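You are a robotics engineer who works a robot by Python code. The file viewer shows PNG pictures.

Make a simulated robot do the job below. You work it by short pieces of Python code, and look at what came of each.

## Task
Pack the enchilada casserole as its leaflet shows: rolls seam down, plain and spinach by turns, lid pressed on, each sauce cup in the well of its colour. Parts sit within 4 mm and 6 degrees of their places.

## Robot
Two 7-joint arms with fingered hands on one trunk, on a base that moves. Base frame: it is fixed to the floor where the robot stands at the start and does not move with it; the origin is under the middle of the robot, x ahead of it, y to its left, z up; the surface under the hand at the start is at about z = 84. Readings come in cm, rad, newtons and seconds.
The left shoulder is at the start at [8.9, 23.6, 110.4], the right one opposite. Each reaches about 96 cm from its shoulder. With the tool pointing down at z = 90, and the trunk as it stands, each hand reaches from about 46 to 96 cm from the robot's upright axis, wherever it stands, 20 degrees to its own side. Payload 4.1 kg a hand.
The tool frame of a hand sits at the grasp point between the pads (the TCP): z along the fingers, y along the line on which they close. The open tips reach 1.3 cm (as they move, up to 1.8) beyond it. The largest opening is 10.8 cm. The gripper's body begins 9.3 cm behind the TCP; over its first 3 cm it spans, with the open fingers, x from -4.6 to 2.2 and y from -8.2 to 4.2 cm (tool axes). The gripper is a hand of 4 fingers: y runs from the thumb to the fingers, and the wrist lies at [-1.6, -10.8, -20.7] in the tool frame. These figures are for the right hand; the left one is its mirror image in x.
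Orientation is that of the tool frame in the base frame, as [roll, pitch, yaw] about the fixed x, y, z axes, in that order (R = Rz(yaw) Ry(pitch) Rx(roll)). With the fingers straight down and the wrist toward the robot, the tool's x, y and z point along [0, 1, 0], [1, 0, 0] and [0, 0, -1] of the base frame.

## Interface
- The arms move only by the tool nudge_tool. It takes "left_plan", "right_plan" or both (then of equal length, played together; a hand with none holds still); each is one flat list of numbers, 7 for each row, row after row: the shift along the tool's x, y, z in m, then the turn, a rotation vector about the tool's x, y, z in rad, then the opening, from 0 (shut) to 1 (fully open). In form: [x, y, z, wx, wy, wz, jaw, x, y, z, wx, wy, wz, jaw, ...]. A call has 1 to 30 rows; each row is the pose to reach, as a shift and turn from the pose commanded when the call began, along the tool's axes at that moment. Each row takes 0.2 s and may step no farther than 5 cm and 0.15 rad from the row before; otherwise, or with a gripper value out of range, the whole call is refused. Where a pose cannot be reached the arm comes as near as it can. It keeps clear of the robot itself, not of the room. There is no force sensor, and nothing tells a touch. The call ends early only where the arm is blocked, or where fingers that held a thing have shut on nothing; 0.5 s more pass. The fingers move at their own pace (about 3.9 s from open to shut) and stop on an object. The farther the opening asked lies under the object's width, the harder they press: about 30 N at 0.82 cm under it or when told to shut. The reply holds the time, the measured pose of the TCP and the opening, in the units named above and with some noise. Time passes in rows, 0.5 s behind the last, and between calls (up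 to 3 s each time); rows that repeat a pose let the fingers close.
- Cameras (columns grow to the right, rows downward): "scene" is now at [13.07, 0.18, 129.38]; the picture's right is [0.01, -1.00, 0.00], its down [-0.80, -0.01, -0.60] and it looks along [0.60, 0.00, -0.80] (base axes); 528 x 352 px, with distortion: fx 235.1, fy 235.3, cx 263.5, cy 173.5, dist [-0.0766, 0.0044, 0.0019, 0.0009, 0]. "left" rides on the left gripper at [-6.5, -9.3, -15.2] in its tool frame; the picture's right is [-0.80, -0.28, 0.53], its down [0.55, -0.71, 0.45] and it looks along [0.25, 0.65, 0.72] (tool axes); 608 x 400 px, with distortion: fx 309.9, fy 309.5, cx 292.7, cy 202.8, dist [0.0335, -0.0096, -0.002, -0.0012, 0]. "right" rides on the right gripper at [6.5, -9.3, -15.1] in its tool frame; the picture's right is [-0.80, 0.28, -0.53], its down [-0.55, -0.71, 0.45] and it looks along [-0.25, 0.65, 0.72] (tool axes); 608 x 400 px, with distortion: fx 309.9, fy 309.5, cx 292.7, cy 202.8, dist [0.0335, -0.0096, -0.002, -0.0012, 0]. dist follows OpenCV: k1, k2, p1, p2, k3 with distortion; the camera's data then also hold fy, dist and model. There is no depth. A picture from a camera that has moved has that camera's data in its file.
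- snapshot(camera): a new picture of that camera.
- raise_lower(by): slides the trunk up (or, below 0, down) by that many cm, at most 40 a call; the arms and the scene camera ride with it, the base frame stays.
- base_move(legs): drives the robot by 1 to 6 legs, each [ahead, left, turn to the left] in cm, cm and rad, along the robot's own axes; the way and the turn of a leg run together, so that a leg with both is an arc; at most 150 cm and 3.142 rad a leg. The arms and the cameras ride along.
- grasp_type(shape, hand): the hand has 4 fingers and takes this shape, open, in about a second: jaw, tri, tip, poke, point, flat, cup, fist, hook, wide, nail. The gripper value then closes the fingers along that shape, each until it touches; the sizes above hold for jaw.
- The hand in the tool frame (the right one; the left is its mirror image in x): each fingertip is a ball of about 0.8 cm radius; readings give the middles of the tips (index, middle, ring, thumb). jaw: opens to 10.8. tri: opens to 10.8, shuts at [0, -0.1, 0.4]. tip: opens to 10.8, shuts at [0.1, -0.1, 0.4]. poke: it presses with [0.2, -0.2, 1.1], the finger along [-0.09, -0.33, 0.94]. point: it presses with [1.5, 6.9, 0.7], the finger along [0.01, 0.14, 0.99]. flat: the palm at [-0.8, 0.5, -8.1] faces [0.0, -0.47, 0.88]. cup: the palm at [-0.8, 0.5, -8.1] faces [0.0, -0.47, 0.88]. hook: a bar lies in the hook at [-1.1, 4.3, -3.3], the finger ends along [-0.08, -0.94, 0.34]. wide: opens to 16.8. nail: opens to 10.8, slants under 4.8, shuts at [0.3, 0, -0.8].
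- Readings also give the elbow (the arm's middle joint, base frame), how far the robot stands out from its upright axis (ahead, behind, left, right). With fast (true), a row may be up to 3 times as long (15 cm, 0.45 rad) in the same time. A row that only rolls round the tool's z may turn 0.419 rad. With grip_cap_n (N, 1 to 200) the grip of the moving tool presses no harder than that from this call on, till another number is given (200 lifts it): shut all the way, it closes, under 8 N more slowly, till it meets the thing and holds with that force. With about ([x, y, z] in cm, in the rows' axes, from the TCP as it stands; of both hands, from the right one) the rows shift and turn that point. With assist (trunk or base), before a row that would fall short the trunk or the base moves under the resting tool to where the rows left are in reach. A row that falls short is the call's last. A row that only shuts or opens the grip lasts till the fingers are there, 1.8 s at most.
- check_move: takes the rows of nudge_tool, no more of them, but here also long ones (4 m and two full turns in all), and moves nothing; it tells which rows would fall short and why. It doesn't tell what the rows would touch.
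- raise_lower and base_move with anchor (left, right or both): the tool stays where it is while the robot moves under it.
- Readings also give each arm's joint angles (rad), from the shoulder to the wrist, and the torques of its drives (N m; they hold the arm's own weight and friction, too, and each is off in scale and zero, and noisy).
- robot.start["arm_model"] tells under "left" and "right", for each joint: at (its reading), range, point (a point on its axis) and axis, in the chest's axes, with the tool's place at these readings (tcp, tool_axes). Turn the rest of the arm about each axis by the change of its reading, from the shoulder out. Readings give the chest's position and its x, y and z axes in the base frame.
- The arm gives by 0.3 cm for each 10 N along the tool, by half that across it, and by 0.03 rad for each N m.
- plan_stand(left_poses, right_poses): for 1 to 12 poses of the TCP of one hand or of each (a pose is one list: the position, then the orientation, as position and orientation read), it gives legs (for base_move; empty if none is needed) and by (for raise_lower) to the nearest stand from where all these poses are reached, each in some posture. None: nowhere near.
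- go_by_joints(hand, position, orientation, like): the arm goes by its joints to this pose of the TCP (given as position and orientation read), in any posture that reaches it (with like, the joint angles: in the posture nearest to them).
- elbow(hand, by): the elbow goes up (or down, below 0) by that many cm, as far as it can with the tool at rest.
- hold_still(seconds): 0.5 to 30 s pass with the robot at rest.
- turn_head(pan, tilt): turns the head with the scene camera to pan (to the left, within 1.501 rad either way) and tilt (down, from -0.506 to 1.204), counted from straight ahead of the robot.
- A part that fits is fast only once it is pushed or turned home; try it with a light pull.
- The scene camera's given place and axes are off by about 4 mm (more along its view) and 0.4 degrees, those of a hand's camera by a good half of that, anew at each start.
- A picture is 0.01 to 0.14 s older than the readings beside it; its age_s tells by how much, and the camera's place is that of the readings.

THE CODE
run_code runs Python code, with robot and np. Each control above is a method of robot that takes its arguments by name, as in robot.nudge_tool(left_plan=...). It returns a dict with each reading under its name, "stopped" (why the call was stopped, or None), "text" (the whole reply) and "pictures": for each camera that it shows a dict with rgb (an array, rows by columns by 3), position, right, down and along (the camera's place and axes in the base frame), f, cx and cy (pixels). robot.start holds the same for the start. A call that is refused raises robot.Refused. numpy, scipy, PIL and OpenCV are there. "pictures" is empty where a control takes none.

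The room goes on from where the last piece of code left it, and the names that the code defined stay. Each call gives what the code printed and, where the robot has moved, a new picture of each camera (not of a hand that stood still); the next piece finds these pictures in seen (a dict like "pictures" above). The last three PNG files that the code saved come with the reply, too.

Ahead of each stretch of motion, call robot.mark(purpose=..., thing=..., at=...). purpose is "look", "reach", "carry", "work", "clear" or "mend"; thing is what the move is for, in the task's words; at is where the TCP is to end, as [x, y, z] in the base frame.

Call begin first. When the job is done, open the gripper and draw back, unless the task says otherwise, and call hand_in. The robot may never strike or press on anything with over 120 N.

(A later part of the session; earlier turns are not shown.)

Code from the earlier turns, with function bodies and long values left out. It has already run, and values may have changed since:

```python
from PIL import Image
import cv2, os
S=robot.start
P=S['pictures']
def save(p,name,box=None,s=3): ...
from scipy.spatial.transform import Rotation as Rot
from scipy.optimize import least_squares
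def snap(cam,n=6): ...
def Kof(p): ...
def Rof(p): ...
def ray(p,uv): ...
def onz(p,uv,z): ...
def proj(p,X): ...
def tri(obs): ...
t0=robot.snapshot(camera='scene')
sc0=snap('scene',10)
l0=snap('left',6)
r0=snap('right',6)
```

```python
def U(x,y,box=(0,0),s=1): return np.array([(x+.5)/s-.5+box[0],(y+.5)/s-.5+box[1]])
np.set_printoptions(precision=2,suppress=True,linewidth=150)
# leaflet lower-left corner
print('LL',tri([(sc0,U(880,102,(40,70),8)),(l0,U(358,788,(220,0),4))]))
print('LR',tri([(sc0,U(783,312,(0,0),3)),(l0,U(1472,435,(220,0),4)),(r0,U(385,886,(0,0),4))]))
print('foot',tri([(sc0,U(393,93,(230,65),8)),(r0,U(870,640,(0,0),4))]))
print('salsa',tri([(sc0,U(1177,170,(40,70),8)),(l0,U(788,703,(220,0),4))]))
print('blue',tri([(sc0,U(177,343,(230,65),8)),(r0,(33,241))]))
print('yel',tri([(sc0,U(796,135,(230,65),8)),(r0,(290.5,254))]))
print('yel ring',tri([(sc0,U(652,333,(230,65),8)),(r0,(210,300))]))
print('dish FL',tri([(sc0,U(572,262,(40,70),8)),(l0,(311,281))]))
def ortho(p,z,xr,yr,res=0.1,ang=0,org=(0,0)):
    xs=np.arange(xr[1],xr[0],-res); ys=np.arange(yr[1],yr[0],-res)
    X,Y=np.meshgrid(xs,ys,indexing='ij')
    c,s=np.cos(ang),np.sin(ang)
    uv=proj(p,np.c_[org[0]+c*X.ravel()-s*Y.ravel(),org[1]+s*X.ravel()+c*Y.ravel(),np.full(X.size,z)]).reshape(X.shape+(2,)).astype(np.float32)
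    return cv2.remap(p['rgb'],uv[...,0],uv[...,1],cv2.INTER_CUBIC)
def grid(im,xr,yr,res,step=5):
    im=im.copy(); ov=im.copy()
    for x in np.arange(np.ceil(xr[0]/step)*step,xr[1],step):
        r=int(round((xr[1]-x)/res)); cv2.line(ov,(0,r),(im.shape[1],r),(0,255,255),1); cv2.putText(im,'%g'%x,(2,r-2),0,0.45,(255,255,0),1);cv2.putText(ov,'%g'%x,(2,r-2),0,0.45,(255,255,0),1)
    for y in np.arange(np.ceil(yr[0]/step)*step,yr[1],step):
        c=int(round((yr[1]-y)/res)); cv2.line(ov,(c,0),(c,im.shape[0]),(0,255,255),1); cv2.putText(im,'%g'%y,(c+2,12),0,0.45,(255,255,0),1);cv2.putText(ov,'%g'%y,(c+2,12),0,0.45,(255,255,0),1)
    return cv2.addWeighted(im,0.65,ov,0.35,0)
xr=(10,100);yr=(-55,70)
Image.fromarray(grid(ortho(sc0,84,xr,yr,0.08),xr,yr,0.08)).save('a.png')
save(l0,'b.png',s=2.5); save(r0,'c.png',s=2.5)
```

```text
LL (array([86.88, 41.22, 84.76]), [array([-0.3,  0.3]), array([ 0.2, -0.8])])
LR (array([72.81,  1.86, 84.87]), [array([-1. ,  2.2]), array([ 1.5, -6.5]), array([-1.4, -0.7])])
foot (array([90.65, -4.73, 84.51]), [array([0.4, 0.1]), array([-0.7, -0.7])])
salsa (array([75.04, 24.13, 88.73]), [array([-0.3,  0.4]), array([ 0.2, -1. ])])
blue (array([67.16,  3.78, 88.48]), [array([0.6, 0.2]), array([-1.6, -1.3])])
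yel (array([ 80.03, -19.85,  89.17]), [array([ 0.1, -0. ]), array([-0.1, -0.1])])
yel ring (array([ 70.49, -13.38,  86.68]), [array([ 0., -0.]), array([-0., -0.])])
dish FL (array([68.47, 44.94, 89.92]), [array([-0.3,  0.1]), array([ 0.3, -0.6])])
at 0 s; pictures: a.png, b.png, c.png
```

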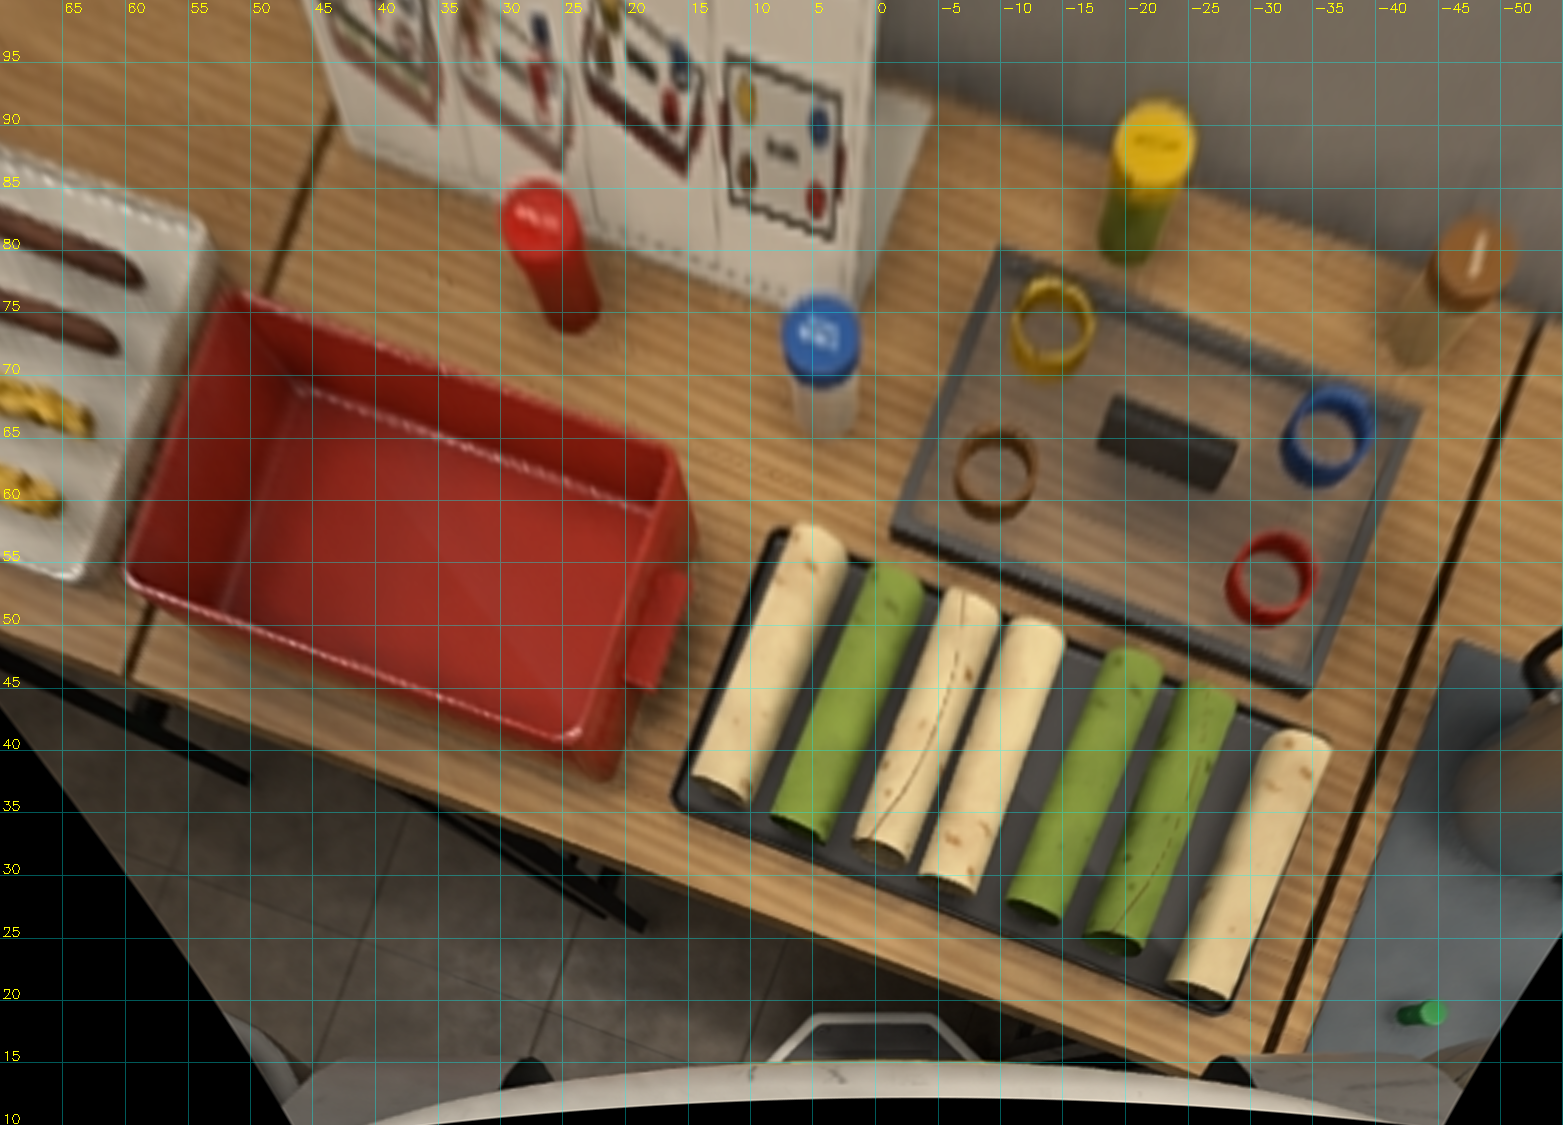

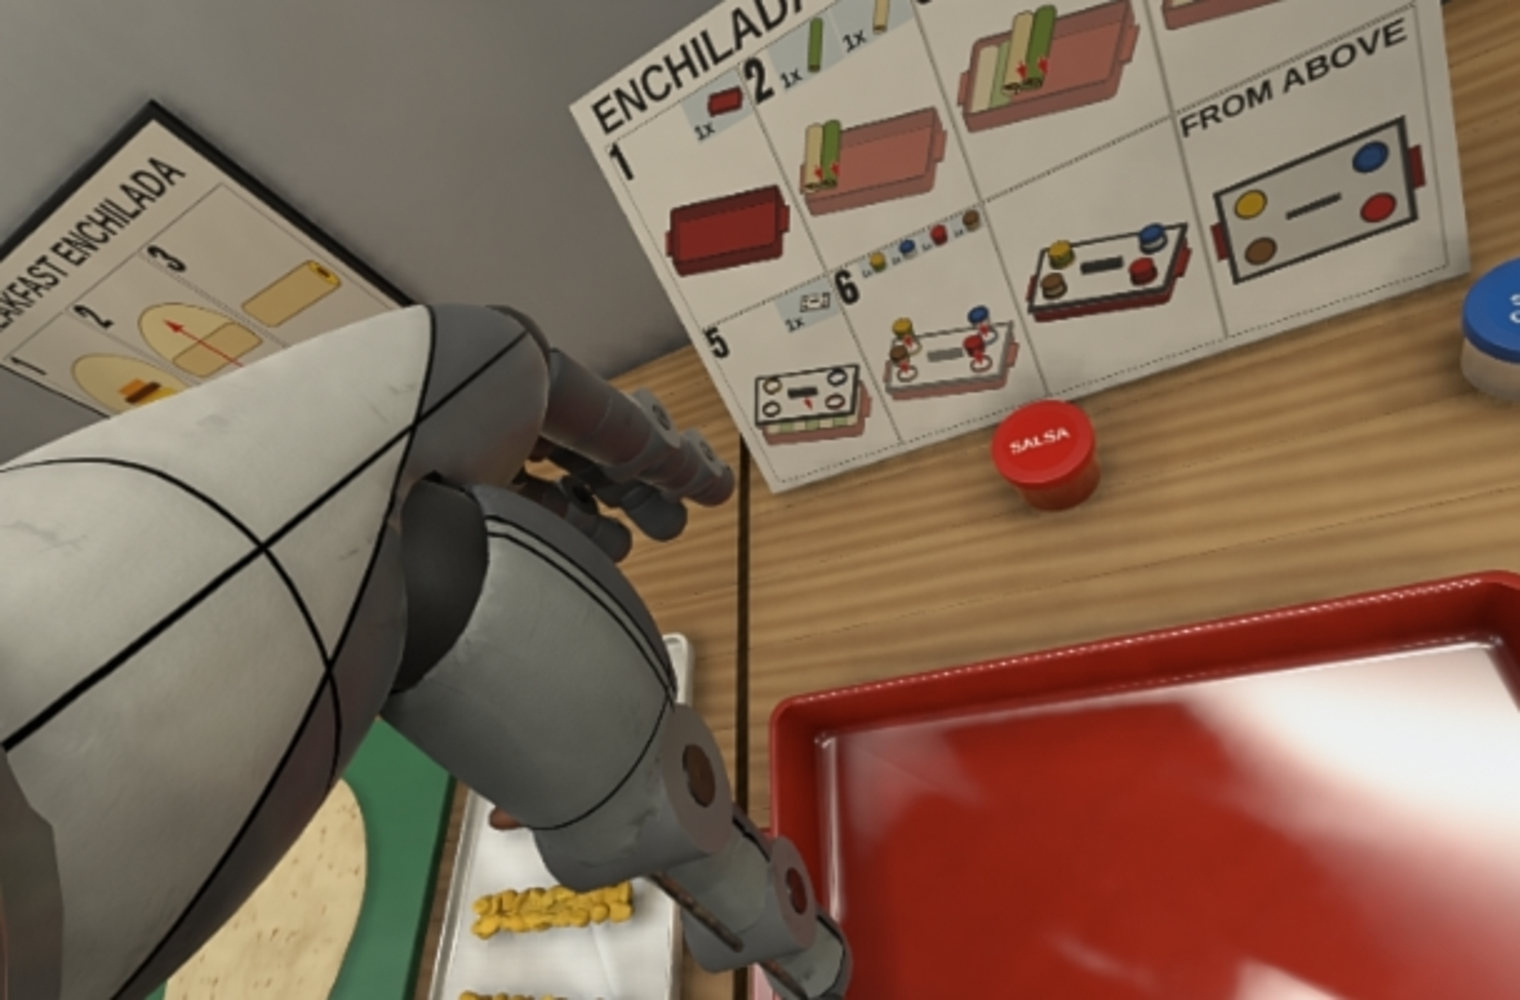

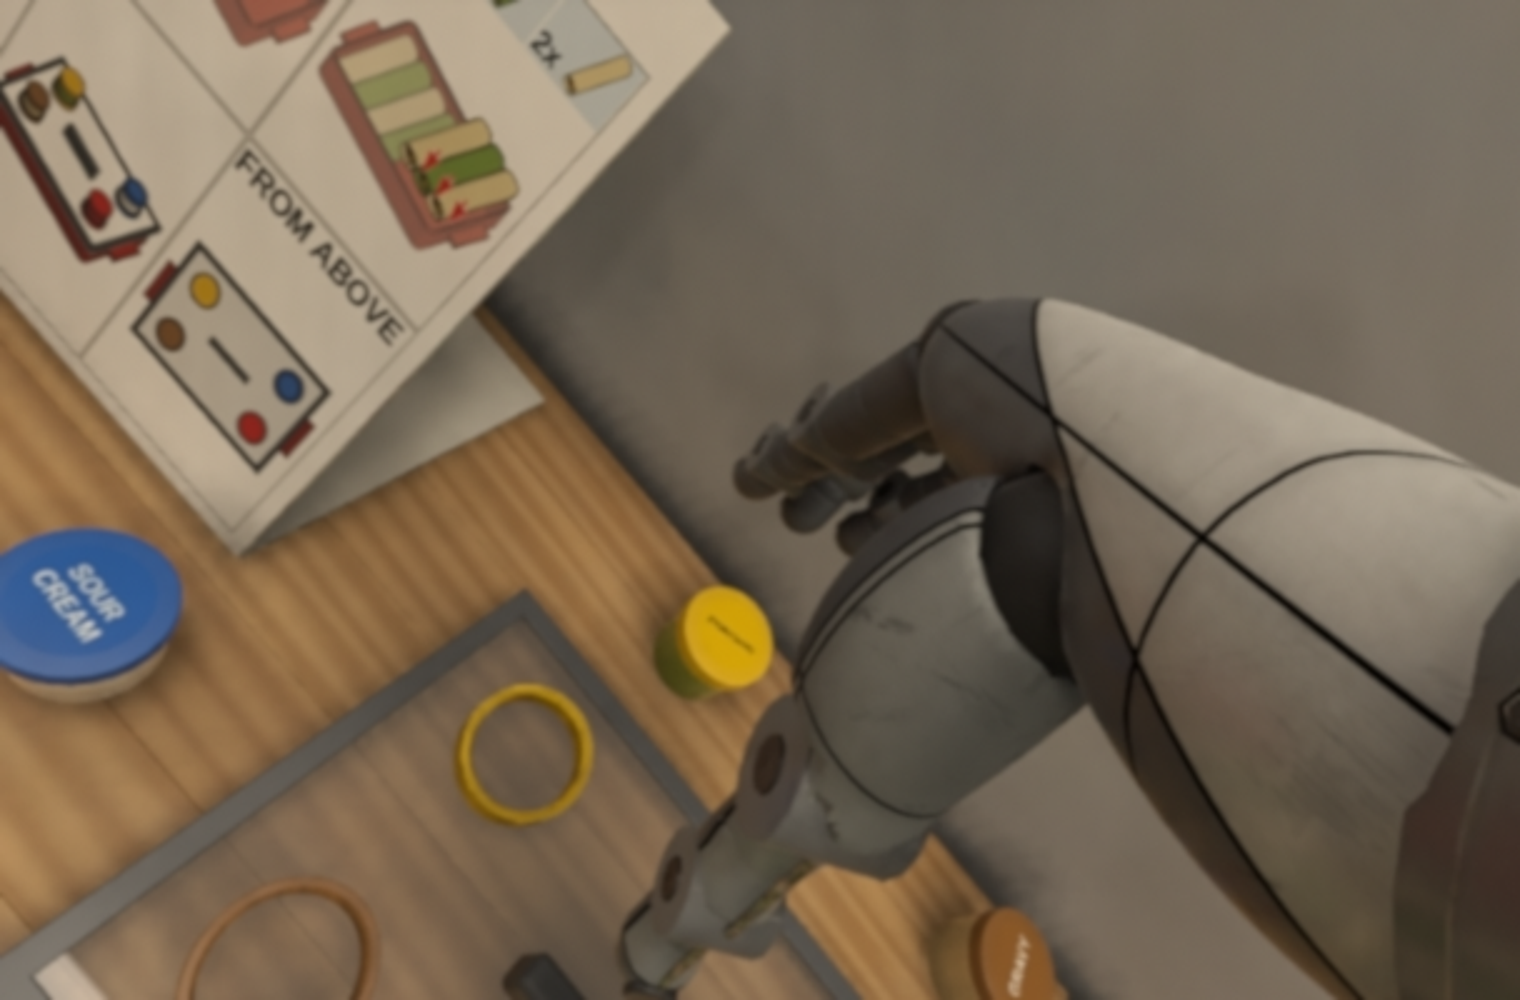

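```python
AM=S['arm_model']
def fk(hand,q,full=False):
    m=AM[hand]; R=np.eye(3); t=np.zeros(3); pts=[]
    for i in range(7):
        a=np.array(m['axis'][i]); a/=np.linalg.norm(a); p=np.array(m['point'][i])
        pts.append(R@p+t)
        Ri=cv2.Rodrigues(a*(q[i]-m['at'][i]))[0]
        t=R@(p-Ri@p)+t; R=R@Ri
    pos=R@np.array(m['tcp'])+t; Rt=R@np.array(m['tool_axes']).T
    return (pos,Rt,np.array(pts)) if full else (pos,Rt)
def ik(hand,pos,R,q0,wm=0.05,wq=0.02):
    rg=np.array(AM[hand]['range']); mid=rg.mean(1); hw=(rg[:,1]-rg[:,0])/2
    def f(q):
        p,Rt=fk(hand,q)
        return np.r_[(p-pos),20*cv2.Rodrigues(R.T@Rt)[0].ravel(),wm*((q-mid)/hw)**4,wq*(q-q0)]
    r=least_squares(f,np.clip(q0,rg[:,0]+1e-3,rg[:,1]-1e-3),bounds=(rg[:,0],rg[:,1]),max_nfev=60)
    return r.x,np.linalg.norm(r.fun[:6]),np.min(hw-abs(r.x-mid))
def Rx(a): return Rot.from_euler('x',a).as_matrix()
def Ry(a): return Rot.from_euler('y',a).as_matrix()
def Rz(a): return Rot.from_euler('z',a).as_matrix()
D=np.pi/180
Rdown=np.array([[0,1,0],[1,0,0],[0,0,-1.]]).T
RR=Rz(90*D)@Rdown; RL=Rz(-90*D)@Rdown
th=-20*D
def toT(X): return np.array(X)@Rz(th)
for n,uv,z in [('leg1',(168,263),0),('leg2',(52,205),0),('leg3',(335,312),0),('basefront',(264,306),25),('edge1',(36,178),84.5),('edge2',(400,329),84.5),('back',U(1590,350,(230,65),8),84.5),('back2',U(400,88,(230,65),8),84.5),('brown',U(1432,275,(230,65),8),89)]:
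    print(n,toT(onz(sc0,uv,z)))
qs={'left':np.array(S['left_joint angles']),'right':np.array(S['right_joint angles'])}
poses={'right':[('R3',(36,10,86.5),RR),('HO',(40,24,108),Rx(90*D)@RR),('R7',(38,-16.5,86.5),RR),('S7',(39,37,86.5),RR),('S5',(39,46,86.5),RR),('S1',(39,62,86.5),RR),('lid',(64.7,.7,87),Rdown),('lid2',(39.3,50,92),Rdown),('yel',(82,8.7,88),Ry(-25*D)@RR),('brown',(83,-15.5,88),Ry(-25*D)@RR)],
 'left':[('R1',(40,23,86.5),RL),('R2',(40,16,86.5),RL),('S1',(39,61,86.5),RL),('S1t',(39,61,88),Rx(35*D)@RL),('HO',(46,24,108),Rx(-90*D)@RL),('S4',(42,50,86.5),RL),('lid',(64.7,.7,87),Rdown),('lid2',(39.3,50,92),Rdown),('red',(62,48,88),RL)]}
for su,sv,dz in [(-10,22,0),(-10,22,12),(-8,22,20)]:
    print('stand',su,sv,dz)
    for h in poses:
        q=qs[h]
        for n,p,R in poses[h]:
            q,e,m=ik(h,np.array(p)-[su,sv,109.26+dz],R,q)
            print(' ',h,n,q,'e %.2f m %.2f'%(e,m),'elbow',fk(h,q,True)[2][3]+[su,sv,109.26+dz])
```

```text
leg1 [28.51 66.34  0.  ]
leg2 [ 29.89 162.62   0.  ]
leg3 [ 37.01 -23.45   0.  ]
basefront [24.73  9.05 25.  ]
edge1 [22.36 70.87 84.5 ]
edge2 [ 21.75 -16.06  84.5 ]
back [ 87.54 -23.95  84.5 ]
back2 [87.35 26.57 84.5 ]
brown [ 82.44 -15.48  89.  ]
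stand -10 22 0
  right R3 [ 2.28  0.77 -2.54  2.05 -2.57 -0.39 -2.02] e 0.00 m 0.02 elbow [ 26.28  -9.98 137.32]
  right HO [ 1.54  0.96 -1.83  1.77 -1.92 -1.27 -2.69] e 0.00 m 0.31 elbow [ 30.86 -21.92 115.92]
  right R7 [ 1.9   1.3  -2.57  1.54 -2.86 -1.09 -2.2 ] e 7.94 m 0.00 elbow [ 20.3  -29.74 125.77]
  right S7 [ 2.26  0.27 -2.15  1.7  -2.83 -0.24 -1.3 ] e 0.00 m 0.03 elbow [ 28.72   9.25 133.69]
  right S5 [ 2.29  0.07 -2.13  1.48 -2.83 -0.31 -1.15] e 0.00 m 0.03 elbow [ 26.67  16.66 131.54]
  right S1 [ 2.31 -0.38 -2.26  0.79 -2.73 -0.62 -0.92] e 0.00 m 0.03 elbow [ 20.38  28.95 122.12]
  right lid [ 1.86  0.89 -2.16  1.36 -1.54  0.56 -2.2 ] e 0.00 m 0.41 elbow [ 30.91 -17.2  125.27]
  right lid2 [ 2.19 -0.01 -1.73  1.24 -1.56  1.18 -1.41] e 0.00 m 0.40 elbow [ 27.55  18.79 127.69]
  right yel [ 1.62  0.27 -2.44  0.12 -2.86 -1.01 -1.83] e 3.00 m 0.00 elbow [ 36.99   1.65 110.22]
  right brown [ 1.53  0.56 -2.38  0.12 -2.86 -1.09 -2.09] e 6.23 m 0.00 elbow [ 36.17  -9.86 110.2 ]
  left R1 [ 1.03  0.77 -0.91  2.18  1.43 -1.2  -0.08] e 0.00 m 0.33 elbow [29.56 65.02 99.17]
  left R2 [ 1.18  0.66 -1.08  2.1   1.37 -1.1   0.04] e 0.00 m 0.41 elbow [ 33.12  59.71 101.86]
  left S1 [ 0.42  1.36 -0.24  1.96  2.01 -1.43 -0.98] e 0.00 m 0.55 elbow [  8.08  82.21 103.6 ]
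  left S1t [ 0.83  1.37 -0.72  2.21  1.6  -1.63 -0.58] e 0.00 m 0.31 elbow [ 14.58  80.32 108.51]
  left HO [ 0.54  0.32 -0.03  1.88  2.34 -0.89 -1.01] e 0.00 m 0.52 elbow [20.09 55.79 80.12]
  left S4 [ 0.55  1.02 -0.23  2.05  1.76 -1.57 -0.67] e 0.00 m 0.43 elbow [15.55 76.3  94.74]
  left lid [ 1.64 -0.01 -1.5   0.89  1.06 -1.19  1.39] e 0.00 m 0.39 elbow [ 34.09  30.27 109.99]
  left lid2 [ 2.22  1.48 -2.57  2.51  0.7  -0.79  1.75] e 1.44 m 0.00 elbow [ 12.7   75.68 130.39]
  left red [ 1.76  0.85 -2.51  1.01  0.19  1.12  1.18] e 0.00 m 0.05 elbow [ 32.17  61.43 121.08]
stand -10 22 12
  right R3 [ 1.97  0.68 -2.53  1.91 -2.29 -0.32 -2.45] e 0.00 m 0.04 elbow [ 32.95  -9.58 139.02]
  right HO [ 1.37  0.8  -1.9   1.59 -2.01 -1.41 -2.76] e 0.00 m 0.24 elbow [ 32.72 -19.06 120.09]
  right R7 [ 1.74  1.21 -2.57  1.62 -2.86 -0.77 -2.36] e 3.67 m 0.00 elbow [ 23.57 -28.65 134.05]
  right S7 [ 2.01  0.17 -2.17  1.61 -2.86 -0.11 -1.42] e 0.00 m 0.00 elbow [ 33.29  10.28 135.91]
  right S5 [ 2.06 -0.05 -2.17  1.38 -2.83 -0.19 -1.28] e 0.00 m 0.03 elbow [ 30.21  18.15 134.24]
  right S1 [ 2.04 -0.4  -2.22  0.81 -2.86 -0.4  -1.03] e 1.62 m 0.00 elbow [ 23.94  27.56 126.96]
  right lid [ 1.68  0.77 -2.16  1.27 -1.77  0.46 -1.98] e 0.00 m 0.40 elbow [ 33.93 -15.19 130.07]
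  right lid2 [ 1.98 -0.13 -1.78  1.19 -1.78  1.16 -1.28] e 0.00 m 0.27 elbow [ 29.51  20.61 130.84]
  right yel [ 1.47  0.22 -2.39  0.12 -2.86 -0.85 -1.95] e 4.21 m 0.00 elbow [ 36.3    1.77 115.99]
  right brown [ 1.39  0.51 -2.32  0.12 -2.86 -0.95 -2.19] e 7.40 m 0.00 elbow [ 35.63  -9.49 116.19]
  left R1 [ 0.82  0.69 -0.99  2.08  1.22 -1.14 -0.22] e 0.00 m 0.43 elbow [ 25.94  64.11 103.01]
  left R2 [ 0.94  0.57 -1.13  2.    1.16 -1.06 -0.09] e 0.00 m 0.51 elbow [ 29.66  58.91 104.48]
  left S1 [ 0.3   1.21 -0.33  1.89  1.82 -1.35 -1.1 ] e 0.00 m 0.62 elbow [  7.42  80.63 108.85]
  left S1t [ 0.64  1.25 -0.81  2.15  1.32 -1.5  -0.61] e 0.00 m 0.37 elbow [ 13.94  79.57 113.39]
  left HO [ 0.42  0.27 -0.06  1.69  2.43 -1.1  -1.28] e 0.00 m 0.43 elbow [15.91 54.57 89.02]
  left S4 [ 0.41  0.93 -0.34  1.97  1.57 -1.45 -0.84] e 0.00 m 0.54 elbow [ 12.7   74.78 101.5 ]
  left lid [ 1.43 -0.17 -1.5   0.64  0.88 -1.05  1.35] e 0.00 m 0.24 elbow [ 31.26  27.44 113.29]
  left lid2 [ 1.3   1.46 -1.9   2.48  0.33 -1.04  1.79] e 0.00 m 0.03 elbow [ 15.68  79.5  127.35]
  left red [ 1.35  0.82 -1.94  0.78 -0.29  1.12  1.3 ] e 0.00 m 0.63 elbow [ 32.26  63.68 119.77]
stand -8 22 20
  right R3 [ 1.69  0.73 -2.34  1.88 -2.5  -0.13 -2.41] e 0.00 m 0.22 elbow [ 36.46 -13.79 137.99]
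  right HO [ 1.15  0.75 -1.77  1.49 -2.19 -1.39 -2.76] e 0.00 m 0.24 elbow [ 32.98 -19.3  120.04]
  right R7 [ 1.62  1.12 -2.57  1.62 -2.86 -0.64 -2.42] e 0.86 m 0.00 elbow [ 28.25 -27.23 138.35]
  right S7 [ 1.86  0.07 -2.26  1.46 -2.34 -0.14 -2.  ] e 0.00 m 0.30 elbow [ 36.36  11.94 137.06]
  right S5 [ 1.94 -0.18 -2.31  1.23 -2.39 -0.22 -1.71] e 0.00 m 0.22 elbow [ 32.02  20.57 135.95]
  right S1 [ 1.85 -0.4  -2.2   0.84 -2.86 -0.25 -1.21] e 3.27 m 0.00 elbow [ 27.68  25.99 129.76]
  right lid [ 1.68  0.57 -2.44  1.24 -2.03  0.29 -1.47] e 0.00 m 0.12 elbow [ 38.16  -8.61 135.97]
  right lid2 [ 1.58 -0.18 -1.56  1.19 -2.24  1.4  -1.32] e 0.00 m 0.23 elbow [ 33.32  18.18 125.9 ]
  right yel [ 1.37  0.19 -2.36  0.12 -2.86 -0.78 -2.03] e 4.39 m 0.00 elbow [ 37.34   1.77 119.98]
  right brown [ 1.29  0.48 -2.27  0.12 -2.86 -0.88 -2.27] e 7.58 m 0.00 elbow [ 36.73  -9.44 120.3 ]
  left R1 [ 0.67  0.63 -1.04  2.02  1.09 -1.08 -0.3 ] e 0.00 m 0.50 elbow [ 24.32  63.45 106.05]
  left R2 [ 0.81  0.52 -1.2   1.93  1.03 -0.99 -0.15] e 0.00 m 0.58 elbow [ 28.51  58.53 107.55]
  left S1 [ 0.34  1.27 -0.64  1.85  1.85 -1.08 -1.24] e 0.00 m 0.67 elbow [  9.53  81.16 118.51]
  left S1t [ 0.63  1.25 -1.05  2.11  1.18 -1.29 -0.58] e 0.00 m 0.40 elbow [ 15.6   79.54 120.65]
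  left HO [ 0.35  0.32 -0.17  1.57  2.55 -1.19 -1.5 ] e 0.00 m 0.31 elbow [15.49 56.18 96.22]
  left S4 [ 0.26  0.75 -0.27  1.92  1.38 -1.52 -0.97] e 0.00 m 0.49 elbow [ 10.99  70.69 102.67]
  left lid [ 1.31 -0.27 -1.59  0.48  0.83 -0.93  1.38] e 0.00 m 0.13 elbow [ 30.22  25.4  116.66]
  left lid2 [ 1.18  1.35 -2.04  2.38  0.05 -1.02  1.97] e 0.00 m 0.14 elbow [ 19.82  78.67 131.08]
  left red [ 1.25  0.78 -1.99  0.78 -0.21  1.02  1.2 ] e 0.00 m 0.58 elbow [ 33.81  63.34 123.65]
at 0 s; pictures: none, as the robot has not moved
```

```python
qseed=np.array([0.7,0.9,-0.7,2.0,1.4,-1.2,-0.4])
for su,sv,dz in [(-10,22,0),(-10,22,10),(-6,24,10),(-6,24,18)]:
    print('stand',su,sv,dz)
    for h in poses:
        for n,p,R in poses[h]:
            q,e,m=ik(h,np.array(p)-[su,sv,109.26+dz],R,qseed)
            print(' ',h,n,q,'e %.2f m %.2f'%(e,m),'elbow',fk(h,q,True)[2][3]+[su,sv,109.26+dz])
```

```text
stand -10 22 0
  right R3 [ 0.69  0.87 -0.51  2.36  1.52 -1.44 -0.22] e 0.00 m 0.16 elbow [ 21.12 -27.38  92.82]
  right HO [ 0.48  0.38 -0.19  2.09  2.34 -0.67 -1.03] e 0.00 m 0.42 elbow [ 18.06 -14.02  79.38]
  right R7 [ 0.38  1.37 -0.21  2.01  2.01 -1.42 -0.96] e 0.00 m 0.51 elbow [  7.38 -38.57 103.47]
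  right S7 [ 1.35  0.49 -1.24  1.98  1.32 -0.98  0.18] e 0.00 m 0.54 elbow [ 36.13  -7.87 105.31]
  right S5 [ 1.49  0.29 -1.33  1.76  1.35 -0.89  0.23] e 0.00 m 0.70 elbow [ 36.92   0.99 108.07]
  right S1 [ 1.78 -0.12 -1.47  1.15  1.72 -0.72  0.03] e 0.00 m 0.28 elbow [ 31.55  18.56 113.32]
  right lid [ 1.    0.81 -0.86  1.71  0.75 -1.39  0.97] e 0.00 m 0.62 elbow [ 28.72 -22.46  99.11]
  right lid2 [ 1.89  0.03 -1.5   1.66  1.17 -1.53  2.06] e 0.00 m 0.43 elbow [ 32.75  14.92 119.16]
  right yel [ 1.45  0.34 -0.71  0.37  1.58 -1.08 -1.59] e 2.24 m 0.33 elbow [ 37.05  -1.59 109.  ]
  right brown [ 1.35  0.61 -0.58  0.36  1.58 -1.17 -1.85] e 5.48 m 0.33 elbow [ 35.29 -12.9  108.78]
  left R1 [ 1.    0.75 -0.87  2.18  1.42 -1.24 -0.09] e 0.00 m 0.33 elbow [29.35 64.58 97.91]
  left R2 [ 1.16  0.65 -1.05  2.1   1.37 -1.13  0.03] e 0.00 m 0.41 elbow [ 32.98  59.53 101.05]
  left S1 [ 0.39  1.32 -0.18  1.96  1.98 -1.47 -0.96] e 0.00 m 0.53 elbow [  8.18  81.89 102.05]
  left S1t [ 0.93  1.42 -0.86  2.21  1.62 -1.54 -0.58] e 0.00 m 0.30 elbow [ 14.51  80.39 111.14]
  left HO [ 0.53  0.2   0.07  1.9   2.19 -0.99 -0.9 ] e 0.00 m 0.60 elbow [19.6  51.64 78.67]
  left S4 [ 0.62  1.18 -0.41  2.05  1.85 -1.39 -0.71] e 0.00 m 0.46 elbow [ 15.09  78.67 100.19]
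  left lid [ 1.55 -0.05 -1.3   0.86  0.86 -1.28  1.31] e 0.00 m 0.35 elbow [ 33.7   29.99 106.89]
  left lid2 [ 0.5   0.82 -0.19  2.51  0.82 -2.01  0.94] e 1.31 m 0.00 elbow [16.51 71.63 88.43]
  left red [ 1.12  0.83 -0.68  1.2   1.79 -1.54 -1.04] e 0.00 m 0.47 elbow [ 30.33  65.92 103.84]
stand -10 22 10
  right R3 [ 0.58  0.88 -0.71  2.29  1.34 -1.26 -0.35] e 0.00 m 0.23 elbow [ 17.9  -28.07 100.02]
  right HO [ 0.32  0.24 -0.14  1.95  2.32 -0.94 -1.2 ] e 0.00 m 0.54 elbow [12.38 -9.67 84.95]
  right R7 [ 0.33  1.31 -0.39  1.96  1.89 -1.27 -1.08] e 0.00 m 0.56 elbow [  7.1  -38.   110.38]
  right S7 [ 1.21  0.44 -1.36  1.9   1.16 -0.88  0.14] e 0.00 m 0.61 elbow [ 34.75  -7.62 109.2 ]
  right S5 [ 1.33  0.23 -1.43  1.68  1.2  -0.81  0.19] e 0.00 m 0.63 elbow [ 35.72   1.4  111.25]
  right S1 [ 1.57 -0.21 -1.51  1.05  1.56 -0.68 -0.02] e 0.00 m 0.19 elbow [ 30.52  19.33 115.41]
  right lid [ 0.84  0.71 -0.85  1.61  0.58 -1.27  0.94] e 0.00 m 0.74 elbow [ 26.61 -20.78 102.48]
  right lid2 [ 1.63 -0.06 -1.56  1.6   0.93 -1.57  2.06] e 0.00 m 0.34 elbow [ 33.37  15.01 118.8 ]
  right yel [ 1.33  0.3  -0.73  0.37  1.58 -0.95 -1.66] e 3.12 m 0.33 elbow [ 36.39  -1.48 113.71]
  right brown [ 1.23  0.57 -0.57  0.36  1.58 -1.04 -1.92] e 6.33 m 0.33 elbow [ 34.74 -12.56 113.72]
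  left R1 [ 0.9   0.74 -1.05  2.11  1.27 -1.08 -0.17] e 0.00 m 0.40 elbow [ 27.37  64.96 104.25]
  left R2 [ 1.03  0.61 -1.19  2.03  1.21 -1.01 -0.04] e 0.00 m 0.49 elbow [ 31.12  59.51 105.87]
  left S1 [ 0.35  1.28 -0.38  1.91  1.88 -1.3  -1.1 ] e 0.00 m 0.60 elbow [  7.71  81.44 109.64]
  left S1t [ 0.72  1.31 -0.87  2.17  1.38 -1.47 -0.59] e 0.00 m 0.34 elbow [ 14.36  79.98 114.31]
  left HO [ 0.43  0.29 -0.06  1.73  2.43 -1.06 -1.24] e 0.00 m 0.43 elbow [16.51 55.07 87.5 ]
  left S4 [ 0.54  1.13 -0.56  2.    1.72 -1.25 -0.83] e 0.00 m 0.52 elbow [ 13.88  78.1  106.76]
  left lid [ 1.44 -0.14 -1.43  0.7   0.83 -1.11  1.34] e 0.00 m 0.26 elbow [ 31.83  28.18 111.89]
  left lid2 [ 0.38  1.14 -0.63  2.51  0.56 -1.5   1.19] e 0.00 m 0.00 elbow [  9.76  79.01 104.71]
  left red [ 1.04  0.78 -0.78  1.13  1.78 -1.4  -1.16] e 0.00 m 0.61 elbow [ 29.84  65.09 110.11]
stand -6 24 10
  right R3 [ 0.42  0.87 -0.58  2.4   1.31 -1.35 -0.35] e 0.00 m 0.11 elbow [ 17.55 -26.99  97.45]
  right HO [ 0.23  0.29 -0.13  2.08  2.35 -0.92 -1.18] e 0.00 m 0.44 elbow [12.83 -9.86 84.14]
  right R7 [ 0.22  1.44 -0.38  2.03  1.98 -1.17 -1.15] e 0.00 m 0.49 elbow [  7.59 -37.52 114.32]
  right S7 [ 1.14  0.49 -1.36  2.05  1.05 -0.94  0.24] e 0.00 m 0.46 elbow [ 37.62  -8.02 107.35]
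  right S5 [ 1.16  0.25 -1.31  1.84  1.03 -1.    0.23] e 0.00 m 0.65 elbow [ 37.82   1.02 105.38]
  right S1 [ 1.54 -0.12 -1.55  1.31  1.33 -0.67  0.26] e 0.00 m 0.28 elbow [ 36.42  18.01 115.26]
  right lid [ 0.75  0.78 -0.81  1.78  0.56 -1.32  0.96] e 0.00 m 0.69 elbow [ 27.66 -21.9  101.63]
  right lid2 [ 1.68 -0.03 -1.6   1.77  0.97 -1.6   2.2 ] e 0.00 m 0.37 elbow [ 37.76  16.35 120.68]
  right yel [ 1.32  0.33 -0.68  0.37  1.58 -1.07 -1.69] e 0.37 m 0.33 elbow [ 40.39  -0.85 113.82]
  right brown [ 1.21  0.61 -0.53  0.36  1.58 -1.16 -1.95] e 4.16 m 0.33 elbow [ 38.21 -12.23 113.8 ]
  left R1 [ 0.88  0.71 -1.08  2.21  1.16 -1.1  -0.04] e 0.00 m 0.30 elbow [ 31.09  66.23 102.92]
  left R2 [ 1.05  0.59 -1.26  2.12  1.1  -0.99  0.12] e 0.00 m 0.40 elbow [ 35.48  60.57 105.81]
  left S1 [ 0.28  1.38 -0.41  2.07  1.9  -1.17 -1.05] e 0.00 m 0.44 elbow [  9.18  84.71 112.38]
  left S1t [ 0.68  1.34 -0.88  2.31  1.35 -1.46 -0.48] e 0.00 m 0.20 elbow [ 16.95  82.68 114.72]
  left HO [ 0.34  0.2  -0.04  1.89  2.29 -1.04 -1.15] e 0.00 m 0.57 elbow [17.03 54.16 85.01]
  left S4 [ 0.46  1.15 -0.54  2.15  1.66 -1.21 -0.73] e 0.00 m 0.36 elbow [ 15.73  80.94 106.4 ]
  left lid [ 1.4  -0.11 -1.4   0.89  0.73 -1.23  1.45] e 0.00 m 0.29 elbow [ 36.14  31.38 110.92]
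  left lid2 [ 0.38 -0.4   0.26  2.47 -0.4  -2.01 -0.46] e 0.74 m 0.00 elbow [15.42 32.63 87.12]
  left red [ 0.92  0.82 -0.7   1.39  1.71 -1.39 -1.  ] e 0.00 m 0.62 elbow [ 31.02  69.72 107.53]
stand -6 24 18
  right R3 [ 0.43  0.93 -0.84  2.29  1.2  -1.1  -0.43] e 0.00 m 0.22 elbow [ 16.86 -28.21 106.5 ]
  right HO [ 0.15  0.23 -0.13  1.91  2.37 -1.11 -1.34] e 0.00 m 0.49 elbow [ 9.9  -7.87 90.82]
  right R7 [ 0.24  1.35 -0.55  1.94  1.88 -1.08 -1.24] e 0.00 m 0.58 elbow [  8.57 -36.65 118.63]
  right S7 [ 1.03  0.44 -1.43  1.93  0.94 -0.86  0.16] e 0.00 m 0.58 elbow [ 35.53  -7.58 110.52]
  right S5 [ 1.16  0.23 -1.51  1.73  0.97 -0.79  0.26] e 0.00 m 0.63 elbow [ 37.42   1.44 112.49]
  right S1 [ 1.41 -0.2  -1.63  1.17  1.29 -0.6   0.18] e 0.00 m 0.20 elbow [ 34.4   19.07 117.82]
  right lid [ 0.66  0.7  -0.83  1.65  0.44 -1.18  0.94] e 0.00 m 0.82 elbow [ 25.78 -20.03 105.41]
  right lid2 [ 1.43 -0.09 -1.65  1.65  0.74 -1.63  2.14] e 0.00 m 0.31 elbow [ 36.55  15.8  119.25]
  right yel [ 1.21  0.29 -0.69  0.36  1.58 -0.94 -1.76] e 1.73 m 0.33 elbow [ 39.34  -0.66 117.57]
  right brown [ 1.12  0.56 -0.52  0.36  1.58 -1.03 -2.02] e 5.46 m 0.33 elbow [ 37.36 -11.73 117.77]
  left R1 [ 0.69  0.61 -1.06  2.09  1.04 -1.11 -0.2 ] e 0.00 m 0.42 elbow [ 26.96  64.7  104.15]
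  left R2 [ 0.87  0.52 -1.26  2.    0.99 -0.98 -0.02] e 0.00 m 0.52 elbow [ 32.01  59.75 107.11]
  left S1 [ 0.29  1.3  -0.58  1.98  1.81 -1.07 -1.14] e 0.00 m 0.54 elbow [ 10.    83.79 117.28]
  left S1t [ 0.56  1.24 -0.94  2.22  1.16 -1.4  -0.52] e 0.00 m 0.30 elbow [ 16.5   81.65 117.35]
  left HO [ 0.29  0.19 -0.07  1.72  2.36 -1.18 -1.35] e 0.00 m 0.50 elbow [15.05 53.94 92.14]
  left S4 [ 0.46  1.13 -0.74  2.05  1.59 -1.05 -0.84] e 0.00 m 0.46 elbow [ 15.9   80.32 113.1 ]
  left lid [ 1.45 -0.2  -1.82  0.71  1.02 -0.96  1.58] e 0.00 m 0.20 elbow [ 34.44  28.44 118.52]
  left lid2 [ 0.28  1.11 -0.88  2.49  0.25 -1.41  1.29] e 0.00 m 0.02 elbow [ 10.9   80.51 109.78]
  left red [ 0.88  0.77 -0.79  1.28  1.71 -1.27 -1.13] e 0.00 m 0.73 elbow [ 30.86  68.35 113.11]
at 0 s; pictures: none, as the robot has not moved
```

```python
def toB(X): return np.array(X,float)@Rz(th).T
robot.mark(purpose='reach',thing='rolls on the tray and the casserole dish',at=list(toB([47,58,124])))
r=robot.raise_lower(by=10); print(r['stopped'])
sc1=snap('scene',8); l1=snap('left',5); r1=snap('right',5)
d=toB([-10,22,0]); a=Rz(-th/2)@d/np.sinc(th/2/np.pi)
print(a)
r=robot.base_move(legs=[[float(a[0]),float(a[1]),th]]); print(r['text'])
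last=r
sc2=snap('scene',10); l2=snap('left',6); r2=snap('right',6)
save(sc2,'a.png',s=3); save(l2,'b.png',s=2.5); save(r2,'c.png',s=2.5)
```

```text
None
[-6.06 23.52  0.  ]
time_s: 4.0
left_position: [64.06, 38.48, 124.08]
left_orientation: [-3.14, 0.001, 1.222]
left_finger_gap: 10.78
left_shape: jaw
left_fingertips: [[-0.86, 6.17, 0.39], [0.97, 6.16, 0.4], [2.83, 6.18, 0.01], [0.66, -6.15, 0.18]]
left_joint angles: [1.107, 1.424, -0.386, 2.129, 1.45, -1.696, 0.918]
left_joint torques: [12.72, 8.11, 8.1, -2.25, -1.44, 0.49, -0.19]
left_elbow: [42.33, 69.42, 125.42]
right_position: [57.13, -10.27, 117.28]
right_orientation: [-3.141, 0.002, 1.221]
right_finger_gap: 10.79
right_shape: jaw
right_fingertips: [[0.82, 6.1, 0.38], [-0.99, 6.12, 0.36], [-2.83, 6.21, 0.02], [-0.71, -6.07, 0.19]]
right_joint angles: [1.58, 0.944, -0.972, 1.573, -1.915, 1.553, -2.215]
right_joint torques: [24.0, 5.53, 10.52, -0.65, 0.01, -0.49, 0.04]
right_elbow: [22.53, -30.14, 129.59]
trunk travel left (down, up): [-69.9, 24.1]
robot x, y, heading: [-1.94, 24.27, -0.351]
stands out: [75.4, 28.9, 65.6, 50.2]
chest position: [-1.31, 24.1, 119.25]
chest axes: [[0.9396, -0.3422, -0.0039], [0.3422, 0.9396, -0.0016], [0.0042, 0.0002, 1.0]]
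head pan, tilt: [0.009, 0.918]
at 4 s; pictures: scene, right, left, a.png, b.png, c.png
```

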